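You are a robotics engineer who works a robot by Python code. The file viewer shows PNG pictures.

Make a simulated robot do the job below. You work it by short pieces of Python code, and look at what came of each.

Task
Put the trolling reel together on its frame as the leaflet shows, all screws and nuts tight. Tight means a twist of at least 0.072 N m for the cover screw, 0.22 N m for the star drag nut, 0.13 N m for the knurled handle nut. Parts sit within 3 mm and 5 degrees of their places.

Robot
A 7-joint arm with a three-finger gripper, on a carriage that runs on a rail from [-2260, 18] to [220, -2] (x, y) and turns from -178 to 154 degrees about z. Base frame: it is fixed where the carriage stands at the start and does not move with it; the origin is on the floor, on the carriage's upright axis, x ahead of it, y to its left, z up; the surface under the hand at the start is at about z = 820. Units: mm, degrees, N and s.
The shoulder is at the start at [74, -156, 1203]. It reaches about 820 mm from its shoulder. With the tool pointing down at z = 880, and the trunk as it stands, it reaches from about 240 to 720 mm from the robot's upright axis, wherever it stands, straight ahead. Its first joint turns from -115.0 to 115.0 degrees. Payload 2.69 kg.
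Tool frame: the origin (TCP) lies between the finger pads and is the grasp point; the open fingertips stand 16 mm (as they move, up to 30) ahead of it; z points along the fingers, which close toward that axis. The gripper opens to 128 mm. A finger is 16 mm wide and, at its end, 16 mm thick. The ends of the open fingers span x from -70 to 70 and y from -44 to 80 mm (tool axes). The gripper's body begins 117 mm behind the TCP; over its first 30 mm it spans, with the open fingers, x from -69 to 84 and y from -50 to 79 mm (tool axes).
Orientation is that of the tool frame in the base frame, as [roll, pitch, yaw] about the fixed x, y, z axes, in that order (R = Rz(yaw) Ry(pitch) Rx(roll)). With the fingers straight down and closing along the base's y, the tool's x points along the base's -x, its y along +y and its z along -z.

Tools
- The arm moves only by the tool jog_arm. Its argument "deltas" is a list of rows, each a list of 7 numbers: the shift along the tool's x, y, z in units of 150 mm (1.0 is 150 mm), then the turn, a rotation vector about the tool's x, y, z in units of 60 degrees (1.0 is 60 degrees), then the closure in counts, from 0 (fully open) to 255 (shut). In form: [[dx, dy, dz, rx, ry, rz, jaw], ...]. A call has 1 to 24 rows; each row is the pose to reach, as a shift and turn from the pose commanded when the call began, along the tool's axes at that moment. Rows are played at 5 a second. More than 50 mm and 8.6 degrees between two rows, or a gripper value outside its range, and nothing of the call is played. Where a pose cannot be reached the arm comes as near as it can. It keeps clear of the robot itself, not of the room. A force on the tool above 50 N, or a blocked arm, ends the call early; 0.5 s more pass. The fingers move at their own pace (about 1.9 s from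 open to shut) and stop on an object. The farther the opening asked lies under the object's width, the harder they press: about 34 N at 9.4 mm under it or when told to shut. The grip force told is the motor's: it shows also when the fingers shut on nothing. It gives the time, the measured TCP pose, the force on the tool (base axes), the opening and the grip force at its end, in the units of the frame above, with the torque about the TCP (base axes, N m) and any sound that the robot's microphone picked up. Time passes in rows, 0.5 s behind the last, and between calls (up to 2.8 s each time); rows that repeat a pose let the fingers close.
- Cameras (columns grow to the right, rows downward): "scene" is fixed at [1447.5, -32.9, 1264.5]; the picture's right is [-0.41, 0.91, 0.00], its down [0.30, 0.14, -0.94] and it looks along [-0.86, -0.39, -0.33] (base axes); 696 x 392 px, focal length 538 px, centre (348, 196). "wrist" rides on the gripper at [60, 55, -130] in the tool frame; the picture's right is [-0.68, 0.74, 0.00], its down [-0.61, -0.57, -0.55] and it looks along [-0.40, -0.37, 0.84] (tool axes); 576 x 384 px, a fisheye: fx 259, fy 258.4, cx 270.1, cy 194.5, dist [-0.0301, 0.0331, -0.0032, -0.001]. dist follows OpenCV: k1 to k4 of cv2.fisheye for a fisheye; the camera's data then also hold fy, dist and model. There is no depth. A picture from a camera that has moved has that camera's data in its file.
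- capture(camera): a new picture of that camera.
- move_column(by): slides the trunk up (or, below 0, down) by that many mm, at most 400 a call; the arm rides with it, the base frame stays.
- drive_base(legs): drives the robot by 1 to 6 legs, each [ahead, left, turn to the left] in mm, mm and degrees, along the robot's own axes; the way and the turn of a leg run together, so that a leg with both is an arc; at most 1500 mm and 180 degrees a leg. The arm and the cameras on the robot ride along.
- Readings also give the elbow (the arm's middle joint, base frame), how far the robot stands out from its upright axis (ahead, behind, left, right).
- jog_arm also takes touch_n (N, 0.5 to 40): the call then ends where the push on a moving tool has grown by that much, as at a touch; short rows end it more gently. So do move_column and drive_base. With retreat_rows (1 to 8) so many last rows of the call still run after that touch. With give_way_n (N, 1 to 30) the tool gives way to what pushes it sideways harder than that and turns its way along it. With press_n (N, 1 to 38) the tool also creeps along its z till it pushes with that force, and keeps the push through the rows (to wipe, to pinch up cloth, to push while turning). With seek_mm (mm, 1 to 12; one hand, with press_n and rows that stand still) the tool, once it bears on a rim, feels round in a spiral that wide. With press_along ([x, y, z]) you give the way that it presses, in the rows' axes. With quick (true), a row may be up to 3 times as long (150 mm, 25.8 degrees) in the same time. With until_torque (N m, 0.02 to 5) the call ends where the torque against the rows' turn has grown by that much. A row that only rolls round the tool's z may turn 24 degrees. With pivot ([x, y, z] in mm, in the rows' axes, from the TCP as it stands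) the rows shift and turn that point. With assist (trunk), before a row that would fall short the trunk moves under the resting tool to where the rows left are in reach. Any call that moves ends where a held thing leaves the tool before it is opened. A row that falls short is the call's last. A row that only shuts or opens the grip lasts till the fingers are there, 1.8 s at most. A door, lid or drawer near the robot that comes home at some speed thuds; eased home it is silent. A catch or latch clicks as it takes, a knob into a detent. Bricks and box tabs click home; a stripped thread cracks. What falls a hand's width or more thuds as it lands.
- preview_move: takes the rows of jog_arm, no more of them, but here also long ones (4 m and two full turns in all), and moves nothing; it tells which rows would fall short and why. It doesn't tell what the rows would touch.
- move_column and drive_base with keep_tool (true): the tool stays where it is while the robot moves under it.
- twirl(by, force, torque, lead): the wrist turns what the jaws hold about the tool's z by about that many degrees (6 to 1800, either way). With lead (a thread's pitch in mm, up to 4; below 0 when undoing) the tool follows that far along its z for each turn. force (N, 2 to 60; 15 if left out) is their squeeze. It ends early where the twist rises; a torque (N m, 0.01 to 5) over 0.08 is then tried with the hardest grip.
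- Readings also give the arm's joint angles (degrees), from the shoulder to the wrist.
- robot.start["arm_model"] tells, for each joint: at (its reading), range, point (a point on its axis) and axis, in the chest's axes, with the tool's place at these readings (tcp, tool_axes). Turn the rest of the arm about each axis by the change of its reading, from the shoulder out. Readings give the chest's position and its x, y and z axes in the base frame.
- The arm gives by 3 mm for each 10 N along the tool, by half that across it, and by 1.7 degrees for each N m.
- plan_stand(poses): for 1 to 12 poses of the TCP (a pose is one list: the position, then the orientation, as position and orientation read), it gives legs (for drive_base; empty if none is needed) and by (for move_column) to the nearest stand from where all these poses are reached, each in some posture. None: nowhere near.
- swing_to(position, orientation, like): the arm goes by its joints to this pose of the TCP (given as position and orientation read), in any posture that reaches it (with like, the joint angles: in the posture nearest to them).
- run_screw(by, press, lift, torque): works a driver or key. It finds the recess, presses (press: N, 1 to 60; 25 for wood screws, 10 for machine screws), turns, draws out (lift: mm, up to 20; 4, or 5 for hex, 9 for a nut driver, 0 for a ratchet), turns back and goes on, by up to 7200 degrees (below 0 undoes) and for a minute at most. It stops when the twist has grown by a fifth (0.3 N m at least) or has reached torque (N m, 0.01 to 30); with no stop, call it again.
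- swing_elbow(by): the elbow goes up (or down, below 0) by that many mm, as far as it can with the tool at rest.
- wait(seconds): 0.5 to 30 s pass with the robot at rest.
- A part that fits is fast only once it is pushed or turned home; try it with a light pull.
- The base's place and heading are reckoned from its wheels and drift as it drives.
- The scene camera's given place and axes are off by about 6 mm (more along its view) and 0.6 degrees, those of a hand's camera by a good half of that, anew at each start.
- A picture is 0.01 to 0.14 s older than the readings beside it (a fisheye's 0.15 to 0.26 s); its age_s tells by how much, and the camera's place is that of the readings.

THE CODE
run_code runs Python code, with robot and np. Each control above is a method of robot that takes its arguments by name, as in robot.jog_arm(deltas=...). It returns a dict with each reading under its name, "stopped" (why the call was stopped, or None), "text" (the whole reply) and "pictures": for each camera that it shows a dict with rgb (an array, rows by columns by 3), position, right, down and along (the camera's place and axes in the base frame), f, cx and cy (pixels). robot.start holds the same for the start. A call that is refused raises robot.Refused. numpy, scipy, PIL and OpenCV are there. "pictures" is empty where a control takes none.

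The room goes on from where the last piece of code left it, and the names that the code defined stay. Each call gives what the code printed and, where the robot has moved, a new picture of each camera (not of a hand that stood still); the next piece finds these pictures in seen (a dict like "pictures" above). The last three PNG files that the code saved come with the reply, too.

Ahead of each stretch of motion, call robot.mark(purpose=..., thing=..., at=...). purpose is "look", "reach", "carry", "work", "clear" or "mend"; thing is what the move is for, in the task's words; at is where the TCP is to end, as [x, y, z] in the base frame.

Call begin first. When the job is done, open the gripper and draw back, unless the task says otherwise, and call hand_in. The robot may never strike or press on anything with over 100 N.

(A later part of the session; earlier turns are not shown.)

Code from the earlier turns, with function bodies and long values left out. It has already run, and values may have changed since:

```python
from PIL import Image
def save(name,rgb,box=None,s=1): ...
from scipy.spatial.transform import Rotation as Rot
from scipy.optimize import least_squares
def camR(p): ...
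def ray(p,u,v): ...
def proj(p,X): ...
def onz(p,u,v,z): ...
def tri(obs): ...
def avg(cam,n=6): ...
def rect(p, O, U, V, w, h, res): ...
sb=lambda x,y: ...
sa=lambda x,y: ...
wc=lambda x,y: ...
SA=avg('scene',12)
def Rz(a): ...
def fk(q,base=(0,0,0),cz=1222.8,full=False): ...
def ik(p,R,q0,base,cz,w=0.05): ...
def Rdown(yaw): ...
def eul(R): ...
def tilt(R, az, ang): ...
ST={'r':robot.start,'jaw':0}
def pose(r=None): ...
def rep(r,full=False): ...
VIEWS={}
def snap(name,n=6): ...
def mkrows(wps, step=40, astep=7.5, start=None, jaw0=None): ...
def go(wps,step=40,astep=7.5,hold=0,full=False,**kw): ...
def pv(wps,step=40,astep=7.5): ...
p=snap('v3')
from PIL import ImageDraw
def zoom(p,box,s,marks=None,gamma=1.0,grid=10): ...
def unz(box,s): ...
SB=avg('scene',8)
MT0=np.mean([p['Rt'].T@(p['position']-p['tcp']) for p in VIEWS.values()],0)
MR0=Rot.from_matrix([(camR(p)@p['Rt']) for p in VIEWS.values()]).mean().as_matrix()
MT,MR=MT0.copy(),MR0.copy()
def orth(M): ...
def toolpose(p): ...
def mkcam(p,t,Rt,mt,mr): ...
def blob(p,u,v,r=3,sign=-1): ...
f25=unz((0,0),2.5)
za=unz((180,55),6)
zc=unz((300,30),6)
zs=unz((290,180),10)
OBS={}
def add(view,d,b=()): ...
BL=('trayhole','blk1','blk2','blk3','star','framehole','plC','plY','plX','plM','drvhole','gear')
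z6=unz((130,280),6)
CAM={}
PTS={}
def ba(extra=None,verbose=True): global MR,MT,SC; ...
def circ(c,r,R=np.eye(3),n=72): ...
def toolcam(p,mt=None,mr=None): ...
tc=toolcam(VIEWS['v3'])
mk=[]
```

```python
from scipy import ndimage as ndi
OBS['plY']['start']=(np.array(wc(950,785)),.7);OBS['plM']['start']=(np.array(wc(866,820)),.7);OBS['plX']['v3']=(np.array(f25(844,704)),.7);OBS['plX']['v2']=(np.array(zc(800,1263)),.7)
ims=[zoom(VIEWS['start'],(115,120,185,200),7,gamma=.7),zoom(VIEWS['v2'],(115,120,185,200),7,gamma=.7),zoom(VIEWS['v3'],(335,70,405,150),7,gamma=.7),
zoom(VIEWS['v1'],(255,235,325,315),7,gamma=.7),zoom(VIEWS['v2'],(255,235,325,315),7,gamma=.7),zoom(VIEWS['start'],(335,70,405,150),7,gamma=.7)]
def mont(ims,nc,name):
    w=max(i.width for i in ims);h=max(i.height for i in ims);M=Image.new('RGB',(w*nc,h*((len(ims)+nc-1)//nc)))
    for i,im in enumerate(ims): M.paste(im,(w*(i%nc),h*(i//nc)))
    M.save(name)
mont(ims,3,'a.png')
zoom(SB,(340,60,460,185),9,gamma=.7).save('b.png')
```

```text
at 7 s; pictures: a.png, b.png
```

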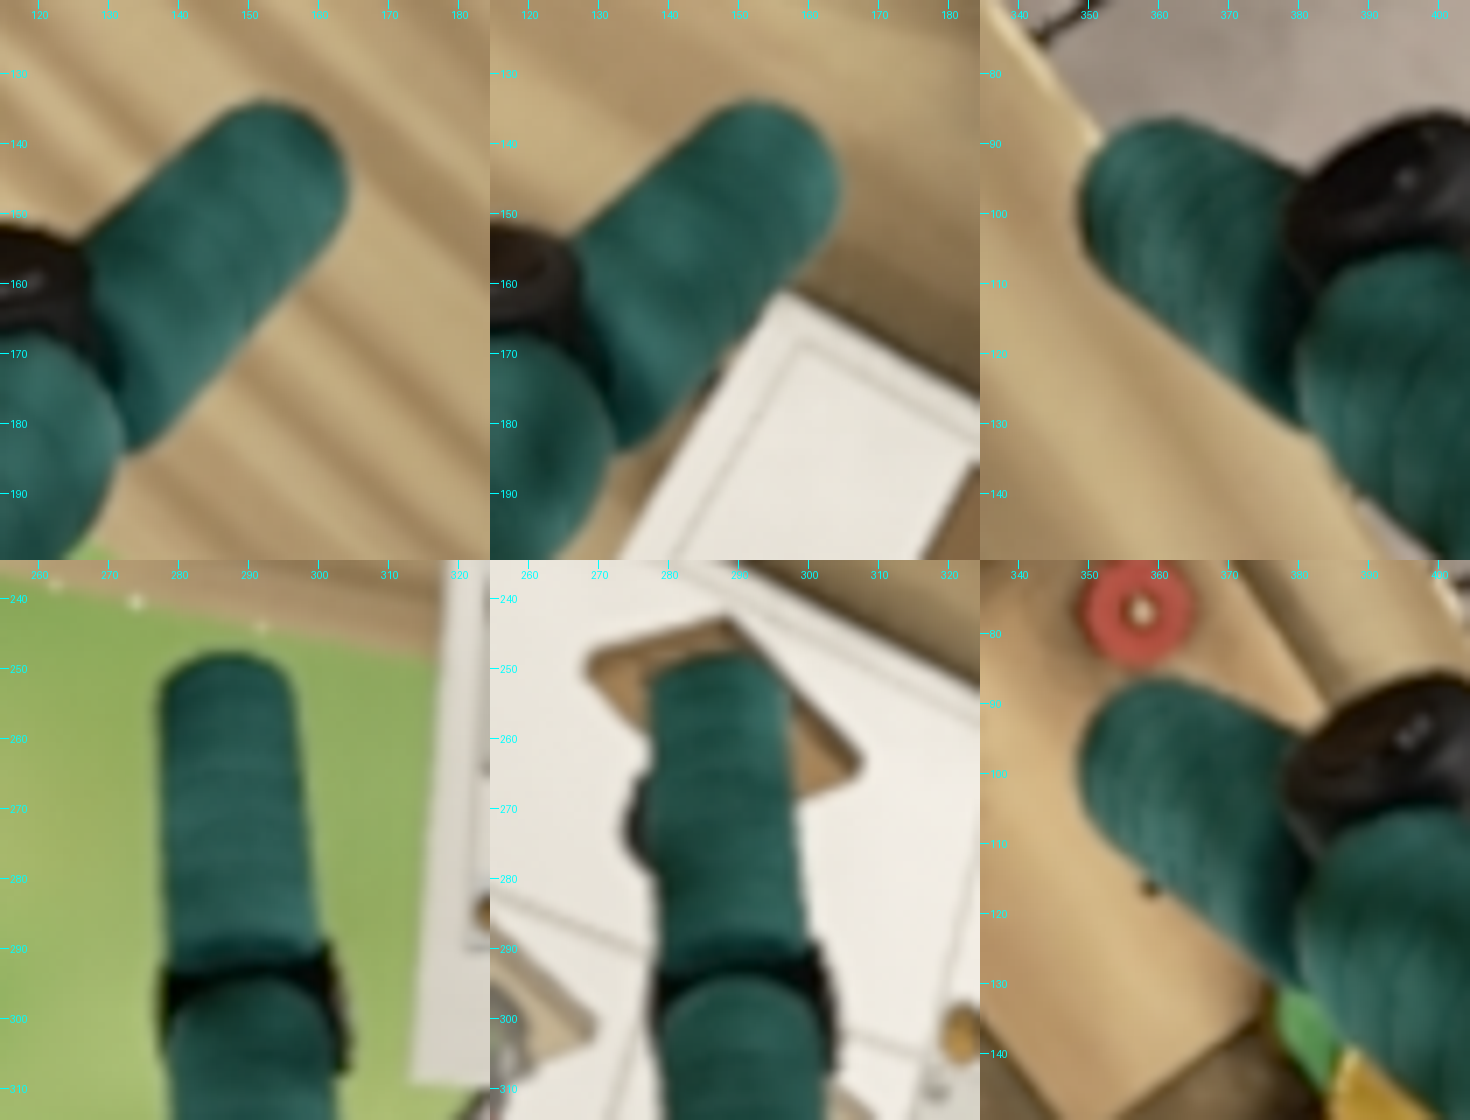

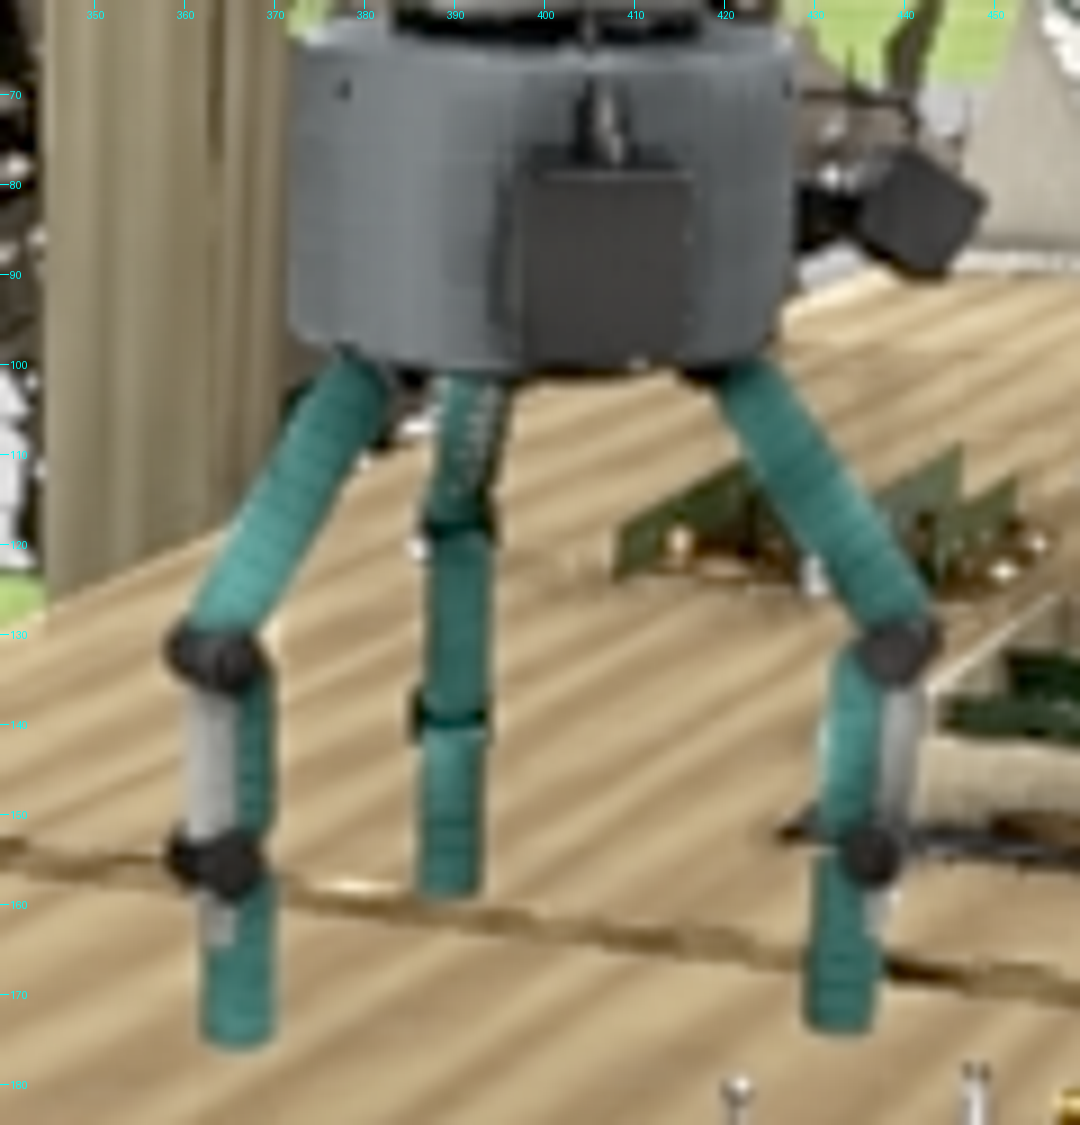

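```python
def samp(img,uv):
    uv=np.asarray(uv);return np.stack([ndi.map_coordinates(img[...,c],[uv[...,1],uv[...,0]],order=3,mode='nearest') for c in range(img.shape[2])],-1)
def edges(p,uv,nrm,rng=3,chan=None,sign=0):
    t=np.arange(-rng,rng+.01,.1);q=uv[:,None]+t[None,:,None]*nrm[:,None]
    img=p['rgb'] if chan is None else (p['rgb']@np.array(chan,float))[...,None]
    v=samp(img,q);g=ndi.gaussian_filter1d(v,4,axis=1,order=1,mode='nearest')*10
    m=np.linalg.norm(g,axis=2) if sign==0 else g[...,0]*sign
    i=m.argmax(1);ok=(i>2)&(i<len(t)-3)
    return uv+t[i][:,None]*nrm,m.max(1)*ok
def polyedge(p,pl,n=3,**kw):
    pl=np.array(pl,float);o=[];nn=[]
    for a,b in zip(pl[:-1],pl[1:]):
        d=(b-a)/np.linalg.norm(b-a)
        for s in np.arange(n)/n: o.append(a+(b-a)*s);nn.append([-d[1],d[0]])
    return edges(p,np.array(o),np.array(nn),**kw)[0]
e1=polyedge(VIEWS['start'],[(129,150),(138,142),(146,136),(152,134),(158,135.5),(163,141),(164,148),(160,155),(150,166),(140,177)],chan=[1,0,0])
e2=polyedge(VIEWS['v1'],[(278,286),(277.5,270),(277,255),(281,249.5),(287,247.6),(293,249.5),(296,254),(298,270),(299.5,286)],chan=[1,1,0])
e3=polyedge(VIEWS['start'],[(378,128),(370,122),(362,116)],chan=[1,0,0]);e3=np.r_[e3,polyedge(VIEWS['v3'],[(356,112),(350,106),(348.7,99),(350,93),(355,88),(361,86.3),(367,88),(378,93)],chan=[1,0,0])]
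FE={330:e1,210:e2,90:e3}
tc0=dict(VIEWS['v3']);tc0['right'],tc0['down'],tc0['along']=np.eye(3)
FR={k:np.array([ray(tc0,*q) for q in e]) for k,e in FE.items()}
def fing_res(mt,mr,rad=72,zt=16,r=8,fil=2.,FRs=None):
    out=[];t=np.arange(90,260,.5)
    for az,d in (FRs or FR).items():
        X=mt+(d@mr)[:,None]*t[None,:,None]
        a=np.hypot(X[...,0]-rad*np.cos(np.radians(az)),X[...,1]-rad*np.sin(np.radians(az)))-(r-fil);b=X[...,2]-(zt-fil)
        sd=np.hypot(np.maximum(a,0),np.maximum(b,0))+np.minimum(np.maximum(a,b),0)-fil
        out.append(sd.min(1))
    return np.concatenate(out)
for free in (0,1):
    def f(x): return np.r_[fing_res(MT0+x[:3],MR0@Rot.from_rotvec(np.radians(x[3:6])).as_matrix(),72+x[8]*free,16,x[6],x[7])/.15,x[3:6]/.3,x[:3]/4,x[8]]
    s=least_squares(f,np.r_[np.zeros(6),8,2,0],diff_step=None,x_scale=1.0);print(s.x,np.std(s.fun[:-7])*.15,np.sqrt(np.diag(np.linalg.inv(s.jac.T@s.jac))))
    if not free: FX=s.x
ba(lambda mt,mr,C,X:fing_res(mt,mr,72,16,FX[6],FX[7])/.3)
mk=[]
t3,R3=toolpose(VIEWS['v3'])
for az in (90,210,330):
    cc=np.array([72*np.cos(np.radians(az)),72*np.sin(np.radians(az)),16]);mk.append(proj(SC,circ(t3+R3@cc,8,n=24)))
zoom(SB,(340,60,460,185),9,mk,gamma=.7).save('b.png')
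```

```text
[-5.17 -4.22  3.67  0.61  0.12  0.13  7.66  4.36  0.  ] 0.170654308926263 [0.25 0.31 0.7  0.12 0.09 0.04 0.03 0.85 1.  ]
[-4.53 -3.68  2.17  0.62  0.13  0.14  7.75  4.3   0.8 ] 0.17214918556450237 [0.33 0.4  0.83 0.11 0.09 0.04 0.04 0.87 0.29]
mount [  53.93   52.7  -124.99] [-5.62 -3.01  4.11  0.16 -0.    0.02] sd [0.32 0.46 0.28 0.17 0.11 0.06] scene [ 2.17  3.85  0.89 -0.31 -0.06  0.11] cost 35.85771121194582 155
start [-1.55 -0.76  0.3   0.   -0.08  0.07]
v2 [ 0.18  0.49 -0.89  0.05  0.05  0.01]
v3 [-0.18 -0.52  0.31 -0.07  0.01 -0.01]
trayhole [ 407.4 -387.2  828.4] {'v3': [0.0, 0.0], 'v2': [-0.0, -0.0]}
blk1 [ 285.8 -422.2  844.1] {'v3': [-0.0, 0.1], 'v2': [0.2, -0.0], 'start': [-0.2, -0.1], 'scene': [0.1, -0.3]}
blk2 [ 286.2 -381.7  844.7] {'v3': [-0.0, 0.1], 'start': [0.1, -0.1]}
peg [ 336.6 -417.3  841. ] {'v3': [0.1, -0.4], 'v2': [-0.4, 0.4], 'start': [0.5, 0.2]}
wpeg [ 338.5 -346.5  841.4] {'v3': [-0.1, 0.1], 'start': [0.1, -0.1], 'scene': [0.1, 0.0]}
star [ 549.1 -515.4  846.2] {'v3': [-0.0, 0.2], 'v2': [0.1, -0.3], 'start': [-0.2, 0.1]}
framehole [ 579.6 -413.2  850.6] {'v3': [0.0, 0.1], 'v2': [-0.1, -0.1], 'start': [0.1, 0.0]}
plC [ 750.2 -463.   835. ] {'v3': [0.1, 0.0], 'v2': [-0.2, 0.0], 'start': [0.1, -0.1], 'scene': [0.0, -0.0]}
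plY [ 736.6 -422.5  835.4] {'v3': [-0.1, 0.1], 'start': [0.1, 0.0], 'scene': [0.1, 0.1]}
plX [ 797.6 -462.5  830.9] {'v3': [0.5, -1.1], 'v2': [0.2, -1.0], 'scene': [-0.3, -0.2]}
pA [ 539.  -399.1  906. ] {'v3': [0.0, -0.0], 'scene': [-0.0, -0.0]}
pB [ 618.7 -398.9  905.3] {'v3': [-0.0, 0.0], 'scene': [0.1, 0.0]}
pC [ 578.9 -456.1  905.2] {'v3': [-0.3, -0.4], 'v2': [0.3, 0.7], 'scene': [0.4, 0.4]}
stMM [ 503.4 -483.6  833.9] {'v3': [-0.2, -1.1], 'v2': [0.4, 0.6], 'start': [-0.2, 0.3]}
stPP [ 657.1 -344.1  834.6] {'v3': [-0.0, 0.0], 'scene': [0.0, 0.0]}
lBR [ 319.4 -635.8  819.8] {'v3': [-0.4, 0.1], 'v2': [0.1, 0.1], 'start': [0.2, -0.5], 'scene': [-0.2, 0.2]}
lBL [ 745.3 -618.9  818.4] {'v3': [0.2, 0.2], 'v2': [-0.6, -0.8], 'start': [0.3, 0.8], 'scene': [0.0, -0.0]}
tip [ 264.2 -565.9  819.2] {'v3': [-0.6, 0.2], 'v2': [0.8, 0.2], 'start': [-0.3, -0.5], 'scene': [0.2, 0.1]}
gear [ 888.  -326.6  826.1] {'v3': [-0.0, 0.0], 'scene': [0.1, 0.1]}
trayc [ 457.1 -447.9  829. ] {'v3': [-0.0, -0.1], 'v2': [0.3, -0.3], 'start': [-0.5, 0.7]}
spooltop [ 490.6 -354.2  890.5] {'v3': [0.2, -0.3], 'scene': [-0.8, -0.2]}
pinion [ 863.1 -394.9  826.1] {'v3': [-0.4, 0.2], 'start': [-0.0, 0.9], 'scene': [0.6, 0.3]}
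knob [ 921.1 -534.1  847.3] {'v3': [-0.3, 0.3], 'start': [0.3, -0.1], 'scene': [0.1, 0.2]}
plM [ 716.8 -489.5  835.3] {'v2': [-0.1, -0.0], 'start': [0.5, 0.1], 'scene': [-0.0, -0.0]}
drvhole [ 444.  -500.3  847.9] {'v2': [0.0, -0.0], 'start': [-0.0, 0.1]}
shafttop [ 758.4 -487.3  892.8] {'v2': [-0.2, -0.2], 'start': [0.5, -0.1], 'scene': [-0.2, -0.1]}
blk3 [ 287.2 -341.   843.2] {'start': [-0.0, 0.1], 'scene': [0.4, -0.0]}
lTR [ 325.8 -785.8 1083.1] {'start': [0.0, -0.0], 'scene': [-0.0, -0.0]}
lTL [ 750.7 -769.8 1083.2] {'start': [0.0, -0.1], 'scene': [-0.0, -0.0]}
screwA [ 301.  -292.2  843.5] {'start': [0.1, -0.1], 'scene': [-0.2, 0.0]}
screwB [ 163.9 -395.   844.3] {'start': [0.0, -0.0], 'scene': [-0.0, 0.0]}
at 7 s; pictures: b.png
```

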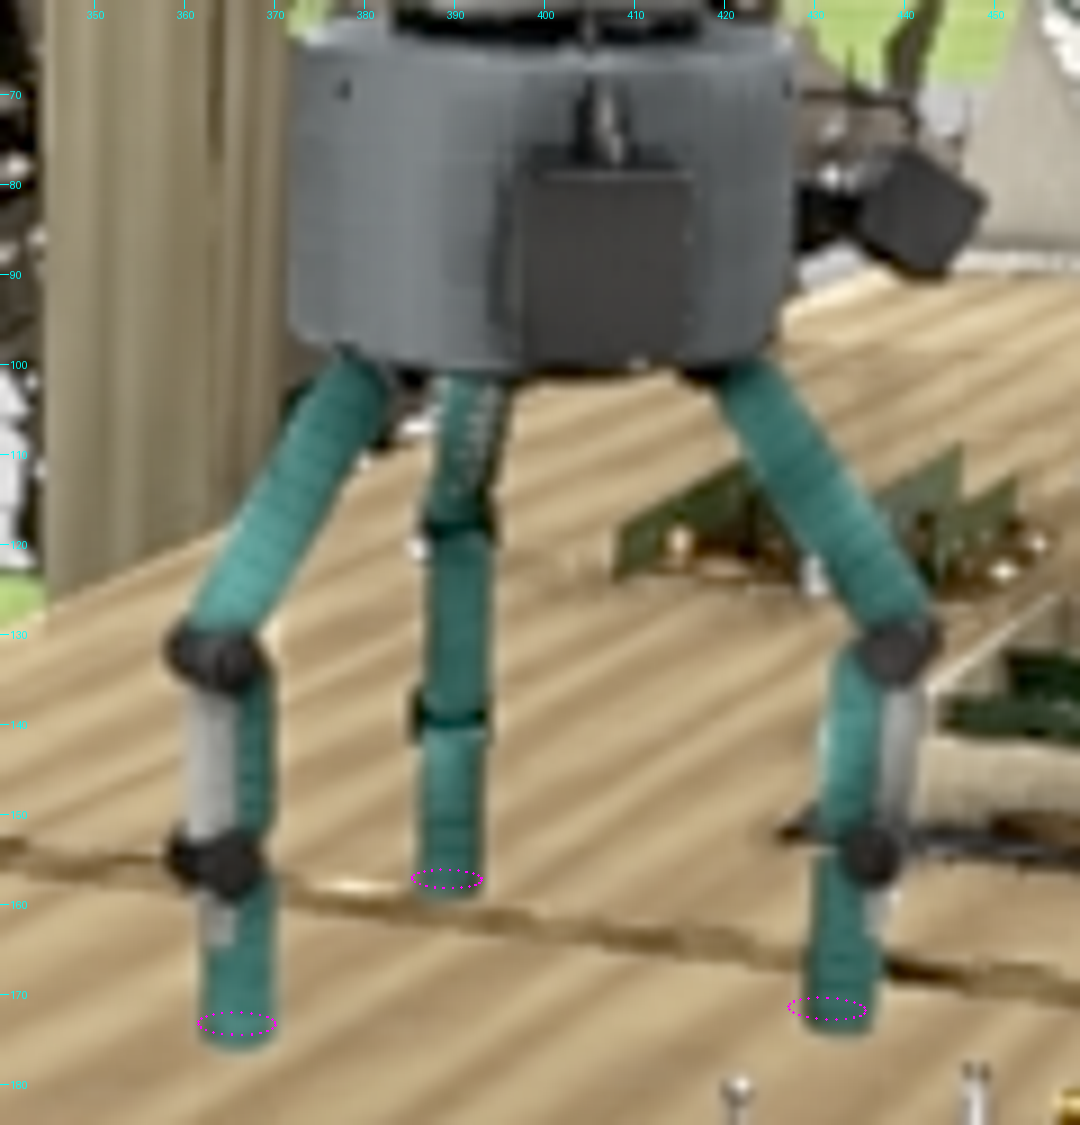

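```python
def RN(a,b): return Rot.from_rotvec(np.radians([a,b,0])).as_matrix()
def fitcirc(views,c0,r0,tl=(0,0),free=(1,1,1,1,1,1),rng=3,chan=None,sign=0,masks=None,it=3,thr=4,show=None,n=72,quiet=False):
    x=np.r_[c0,r0,tl].astype(float);fr=np.array(free,bool)
    for k in range(it):
        E=[]
        for i,p in enumerate(views):
            X=circ(x[:3],x[3],RN(*x[4:]),n);uv=proj(p,X);t=np.roll(uv,-1,0)-np.roll(uv,1,0);nr=np.c_[t[:,1],-t[:,0]];nr/=np.linalg.norm(nr,axis=1)[:,None]
            if ((uv-uv.mean(0))*nr).sum()<0: nr=-nr
            q,m=edges(p,uv,nr,rng if k<it-1 or it==1 else max(1.5,rng/2),chan,sign);ok=m>thr
            if masks and masks[i] is not None: ok&=masks[i](q,np.arange(n)*360/n)
            E.append((p,q,nr,ok))
        def f(y):
            z=x.copy();z[fr]=y;X=circ(z[:3],z[3],RN(*z[4:]),n)
            return np.concatenate([((proj(p,X)-q)*nr).sum(1)[ok] for p,q,nr,ok in E])
        s=least_squares(f,x[fr],loss='cauchy',f_scale=.35);x[fr]=s.x
    if not quiet: print('circle',x.round(2),'n',len(s.fun),'mad',np.median(abs(s.fun)).round(2))
    if show:
        ims=[]
        for p,q,nr,ok in E:
            uv=proj(p,circ(x[:3],x[3],RN(*x[4:]),n));m=uv.mean(0);h=int(max(np.ptp(uv,axis=0))*.5+14);b=(int(m[0])-h,int(m[1])-h,int(m[0])+h,int(m[1])+h)
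            ims.append(zoom(p,b,500/(2*h),[uv,proj(p,x[:3])],gamma=.7))
        mont(ims,min(3,len(ims)),show)
    return x
SB=dict(SB);SB.update({k:SC[k] for k in('position','right','down','along')})
xs=fitcirc([CAM['v3'],CAM['v2'],SB],[490,-354,873],32,rng=4,it=4,show='a.png',masks=[None,lambda q,a:q[:,1]<88,None])
xf=fitcirc([CAM['v3'],CAM['v2']],[579.6,-413,850.6],52,free=(1,1,0,1,0,0),rng=3,it=4,show='b.png',masks=[None,lambda q,a:(q[:,0]<375)&(q[:,1]>146)])
xb=fitcirc([CAM['v3'],CAM['v2']],[486,-354,833],xs[3],tl=xs[4:],free=(1,1,1,0,0,0),rng=4,it=4,show='c.png',masks=[lambda q,a:(q[:,1]<100)&((q[:,1]<84)|(q[:,0]<228)),lambda q,a:(q[:,1]<52)|((q[:,0]<356)&(q[:,1]<84))])
print(RN(*xs[4:])[:,2])
```

```text
circle [ 485.39 -353.86  868.58   33.48    3.12   17.35] n 184 mad 0.27
circle [ 579.36 -413.66  850.6    49.72    0.      0.  ] n 84 mad 0.42
circle [ 489.03 -364.06  803.54   33.48    3.12   17.35] n 15 mad 0.33
[ 0.3  -0.05  0.95]
at 7 s; pictures: a.png, b.png, c.png
```

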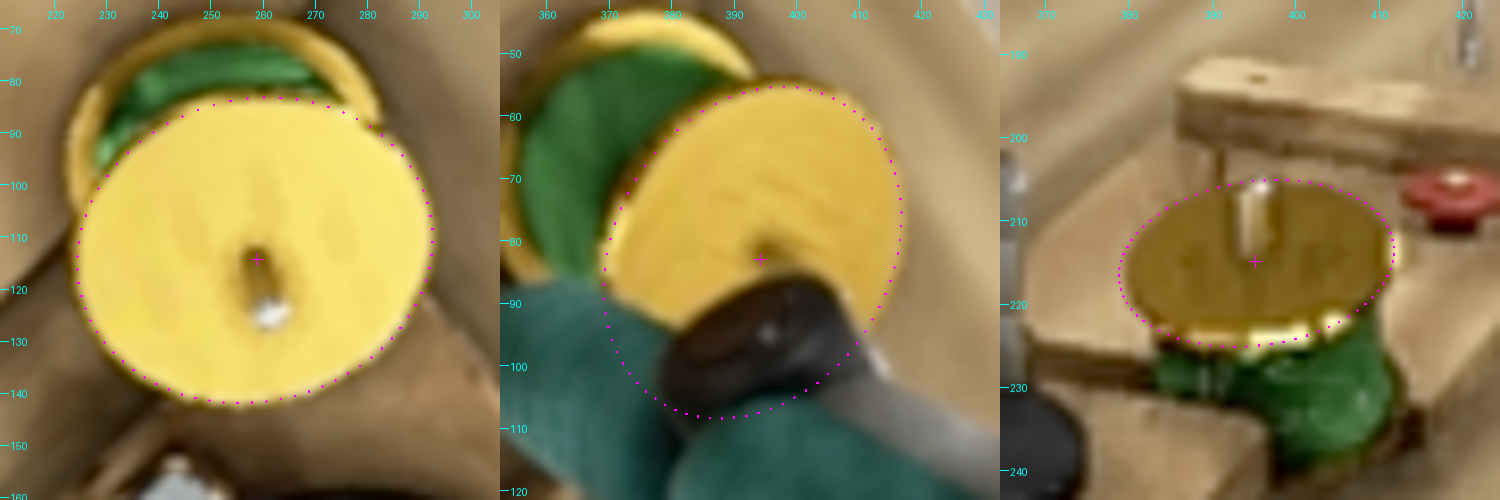

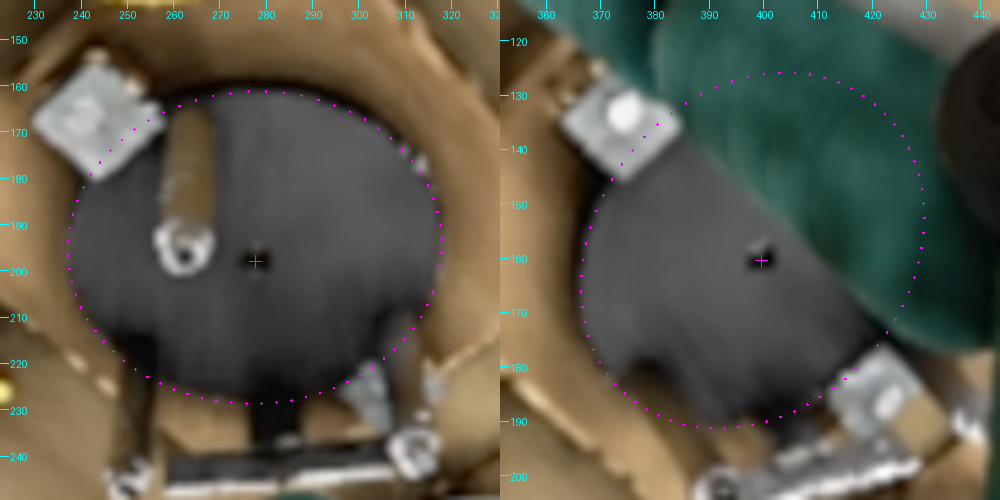

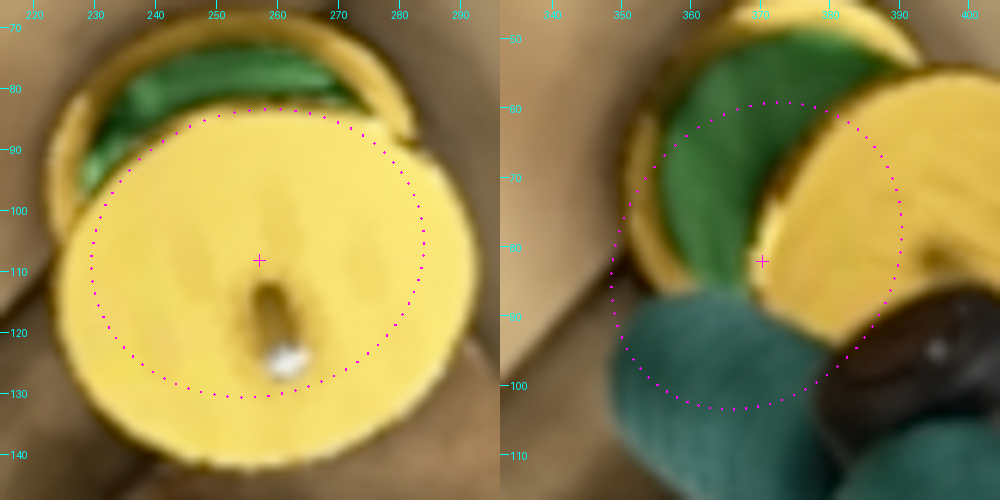

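```python
def cres(p,uv,c,r,R,n=720):
    X=proj(p,circ(c,r,R,n));d=np.linalg.norm(np.asarray(uv)[:,None]-X[None],axis=2);i=d.argmin(1)
    t=X[(i+1)%n]-X[i-1];nr=np.c_[t[:,1],-t[:,0]];nr/=np.linalg.norm(nr,axis=1)[:,None]
    return ((np.asarray(uv)-X[i])*nr).sum(1)
b3=polyedge(CAM['v3'],[(223.5,102),(222,93),(225,83),(233,74),(245,68),(258,66.7),(270,70),(279,78),(282.3,86)],rng=1.5,chan=[1,0,-1])
b2=polyedge(CAM['v2'],[(356,85),(351,78),(350,68),(353,59),(360,50),(368,44.5),(377,42.7),(386,45.5),(392,52)],rng=1.5,chan=[1,0,-1])
t3_=polyedge(CAM['v3'],[(224,112),(226,126),(237,138),(255,142),(273,138),(287,126),(292.7,109),(286,93)],rng=2,chan=[1,1,0])
t3b=polyedge(CAM['v3'],[(277,85),(262,82.3),(246,85),(233,94),(226,103)],rng=1.5,chan=[1,0,0])
t2=polyedge(CAM['v2'],[(370,88),(368.5,81),(372,70),(381,59),(392,54.5)],rng=1.5,chan=[1,0,0]);t2b=polyedge(CAM['v2'],[(399,54),(409,57),(415,65),(417.3,77),(413,91)],rng=1.5,chan=[1,0,-1])
def f(x):
    R=RN(*x[4:6]);a=R[:,2];c=x[:3];cb=c-a*x[6]
    return np.r_[cres(CAM['v3'],t3_,c,x[3],R),cres(CAM['v3'],t3b,c-a*1.5,x[3],R),cres(CAM['v2'],t2,c-a*1.5,x[3],R),cres(CAM['v2'],t2b,c,x[3],R),cres(CAM['v3'],b3,cb,x[3],R),cres(CAM['v2'],b2,cb,x[3],R),
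      2*(proj(CAM['v3'],c+a*x[7])-za(492,424)),2*(proj(SC,c+a*x[7])-zs(1058,262)),2*(proj(SC,c)-zs(1052,338))]
s=least_squares(f,[485,-354,868,33.5,1,15,42,20],loss='cauchy',f_scale=.4);x=s.x;print(x,np.median(abs(s.fun)),s.fun[-6:]/2)
SPc=x[:3];SPa=RN(*x[4:6])[:,2];print(SPa,SPc-SPa*x[6],SPc+SPa*x[7])
mk=lambda p:[proj(p,circ(SPc,x[3],RN(*x[4:6]))),proj(p,circ(SPc-SPa*x[6],x[3],RN(*x[4:6]))),proj(p,SPc+SPa*x[7]),proj(p,SPc)]
mont([zoom(CAM['v3'],(210,55,310,155),5,mk(CAM['v3']),.7),zoom(CAM['v2'],(335,25,435,125),5,mk(CAM['v2']),.7),zoom(SB,(365,195,425,255),8.3,mk(SB),.7)],3,'a.png')
```

```text
[ 484.93 -353.73  869.67   33.57    3.04   18.03   44.33   20.1 ] 0.17915114098250096 [ 0.22  0.01 -1.14  0.65  0.65  0.99]
[ 0.31 -0.05  0.95] [ 471.22 -351.42  827.58] [ 491.15 -354.78  888.76]
at 7 s; pictures: a.png
```

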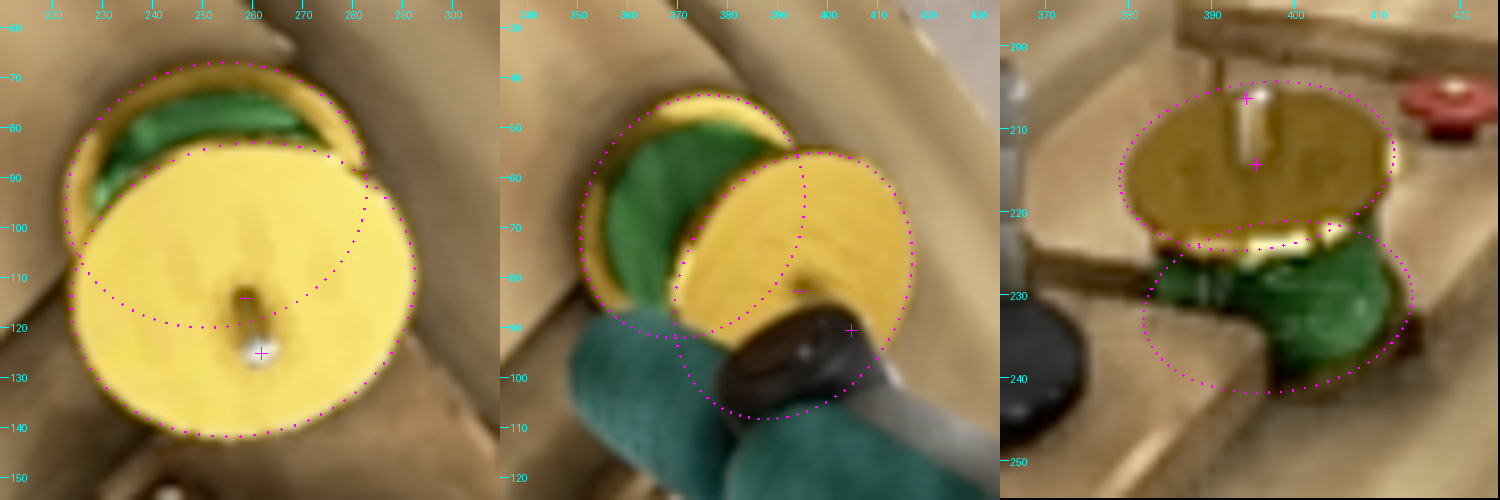

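```python
def align(R,z):
    z=np.asarray(z,float)/np.linalg.norm(z);a=np.cross(R[:,2],z);s=np.linalg.norm(a)
    return R if s<1e-9 else Rot.from_rotvec(a/s*np.arctan2(s,R[:,2]@z)).as_matrix()@R
def go(wps,step=40,astep=7.5,hold=0,full=False,**kw):
    rows=mkrows(wps,step,astep,start=ST['cmd']);rows+=[rows[-1]]*hold
    assert len(rows)<=24,len(rows)
    r=robot.jog_arm(deltas=rows,**kw);ST['jaw']=rows[-1][6]
    p0,R0=ST['cmd'];l=np.array(rows[-1]);tgt=(p0+R0@l[:3]*150,R0@Rot.from_rotvec(np.radians(l[3:6]*60)).as_matrix())
    rep(r,full);p,R=pose()
    print('   err',(p-tgt[0]).round(1),np.degrees(Rot.from_matrix(R@tgt[1].T).as_rotvec()).round(2))
    ST['cmd']=(p,R) if (r['stopped'] or 'press_n' in kw or 'give_way_n' in kw) else tgt
    return r
def pv(wps,step=40,astep=7.5):
    print(robot.preview_move(deltas=mkrows(wps,step,astep,start=ST['cmd']))['text'])
def look(name,n=6):
    p=snap(name,n);t,Rt=toolpose(p);q=mkcam(p,t,Rt,MT,MR);q['t']=t;q['Rtool']=Rt;CAM[name]=q;return q
def scene(n=6):
    p=avg('scene',n);p.update({k:SC[k] for k in('position','right','down','along')});return p
Rs=align(Rdown(180),-SPa)
go([(SPc+SPa*62,Rs,190)],step=20,astep=4,hold=2)
p=look('v4');s4=scene()
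zoom(p,(180,60,380,260),6,[proj(p,SPc+SPa*20),proj(p,circ(SPc,33.57,RN(3.04,18.03)))],.7).save('a.png')
zoom(s4,(340,90,460,250),7,None,.7).save('b.png')
```

```text
pos [503.4, -356.9, 928.1] ori [176.8, -18.0, -179.6] F [0.5, -0.4, -0.8] T [0.0, 0.0, -0.01] w 31.7 g 0.0 q [48.0, -46.9, 45.2, 113.3, -22.7, 45.4, -34.5] cz 1219.5 | stopped: None
   > mean force: [0.11, -0.31, -0.31]
   > joints allow a turn about the tool's z of: [210.0, -130.0]
   err [-0.7  0.1 -0.4] [ 0.05 -0.02 -0.12]
at 9 s; pictures: scene, wrist, a.png, b.png
```

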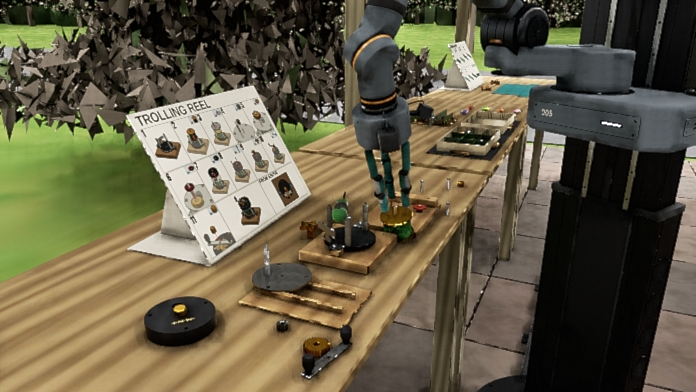

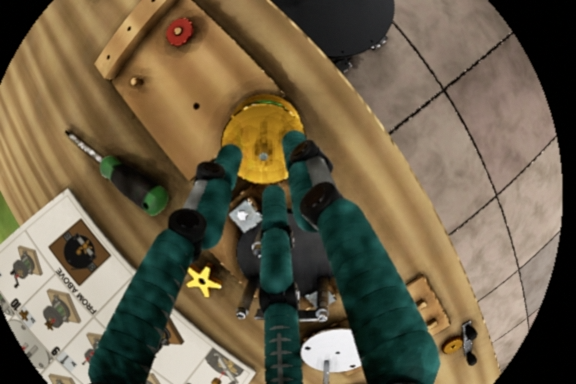

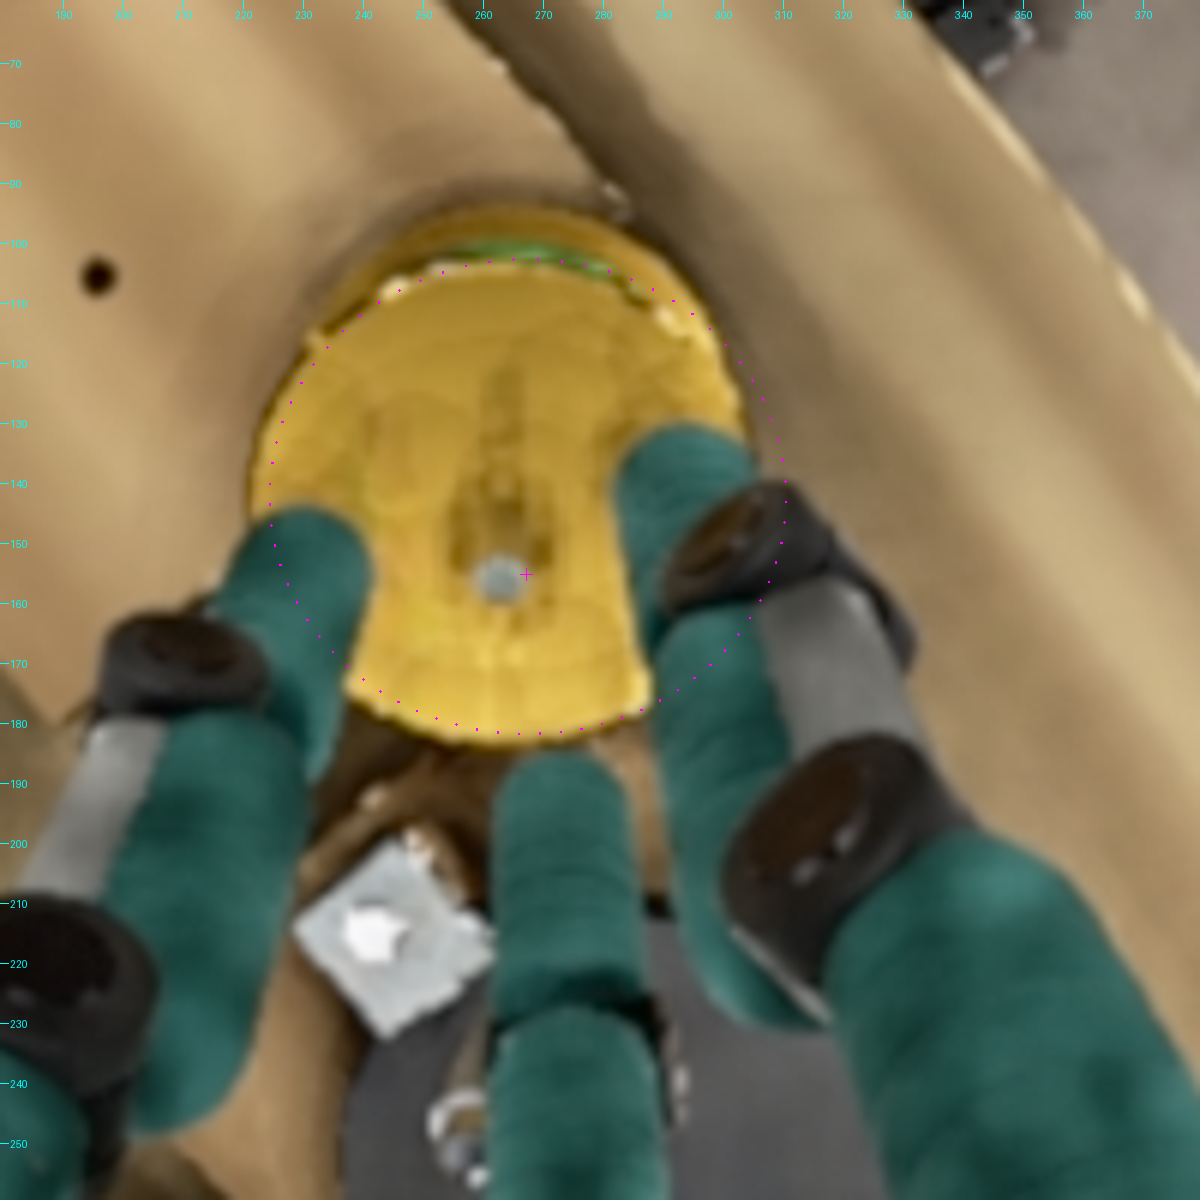

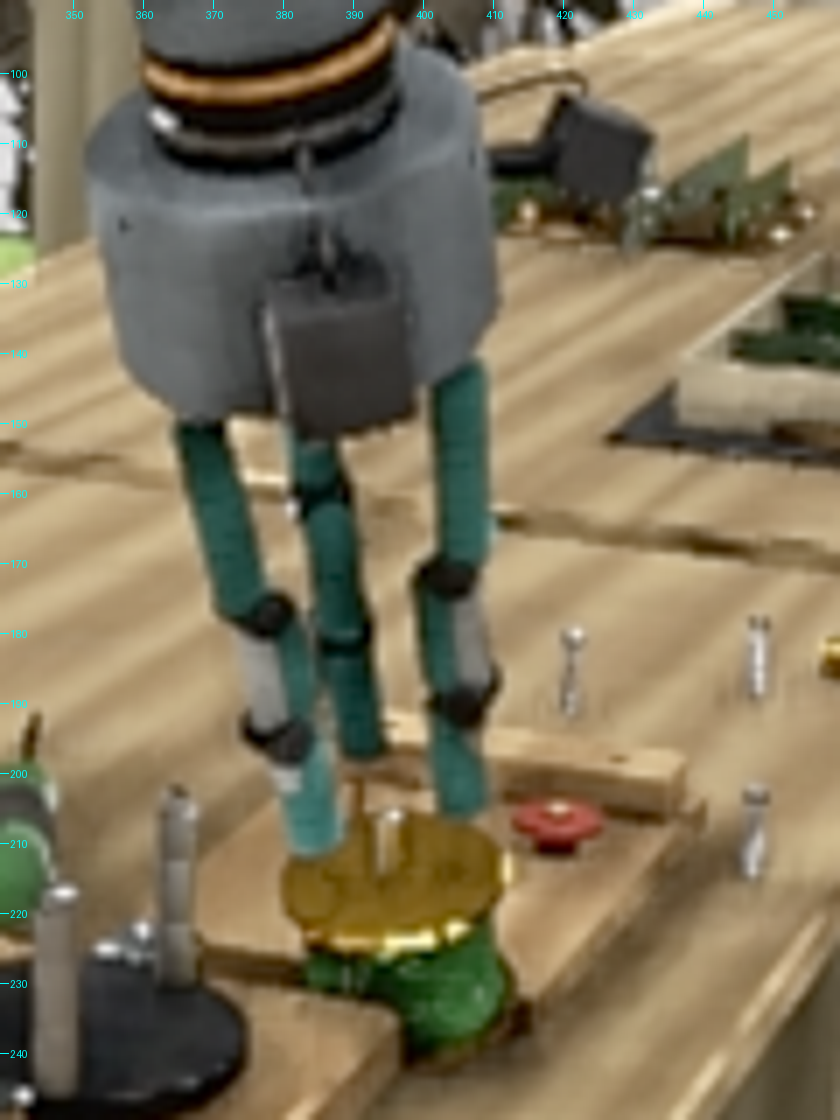

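```python
def autoobs(view,keys,b=BL,show=None,r=3):
    p=CAM[view];ims=[]
    for k in keys:
        uv=proj(p,PTS[k]);x0,y0=int(uv[0]),int(uv[1]);ims.append(zoom(p,(x0-14,y0-14,x0+14,y0+14),10,[uv],.7,grid=5));ImageDraw.Draw(ims[-1]).text((200,260),k,fill=(255,255,0))
    if show: mont(ims,5,show)
autoobs('v4',['trayhole','peg','wpeg','blk1','blk2','star','drvhole','tip','lBR','lBL','pB','pC','plC','plY','gear','pinion','trayc','stMM','spooltop'],show='a.png')
```

```text
at 9 s; pictures: a.png
```

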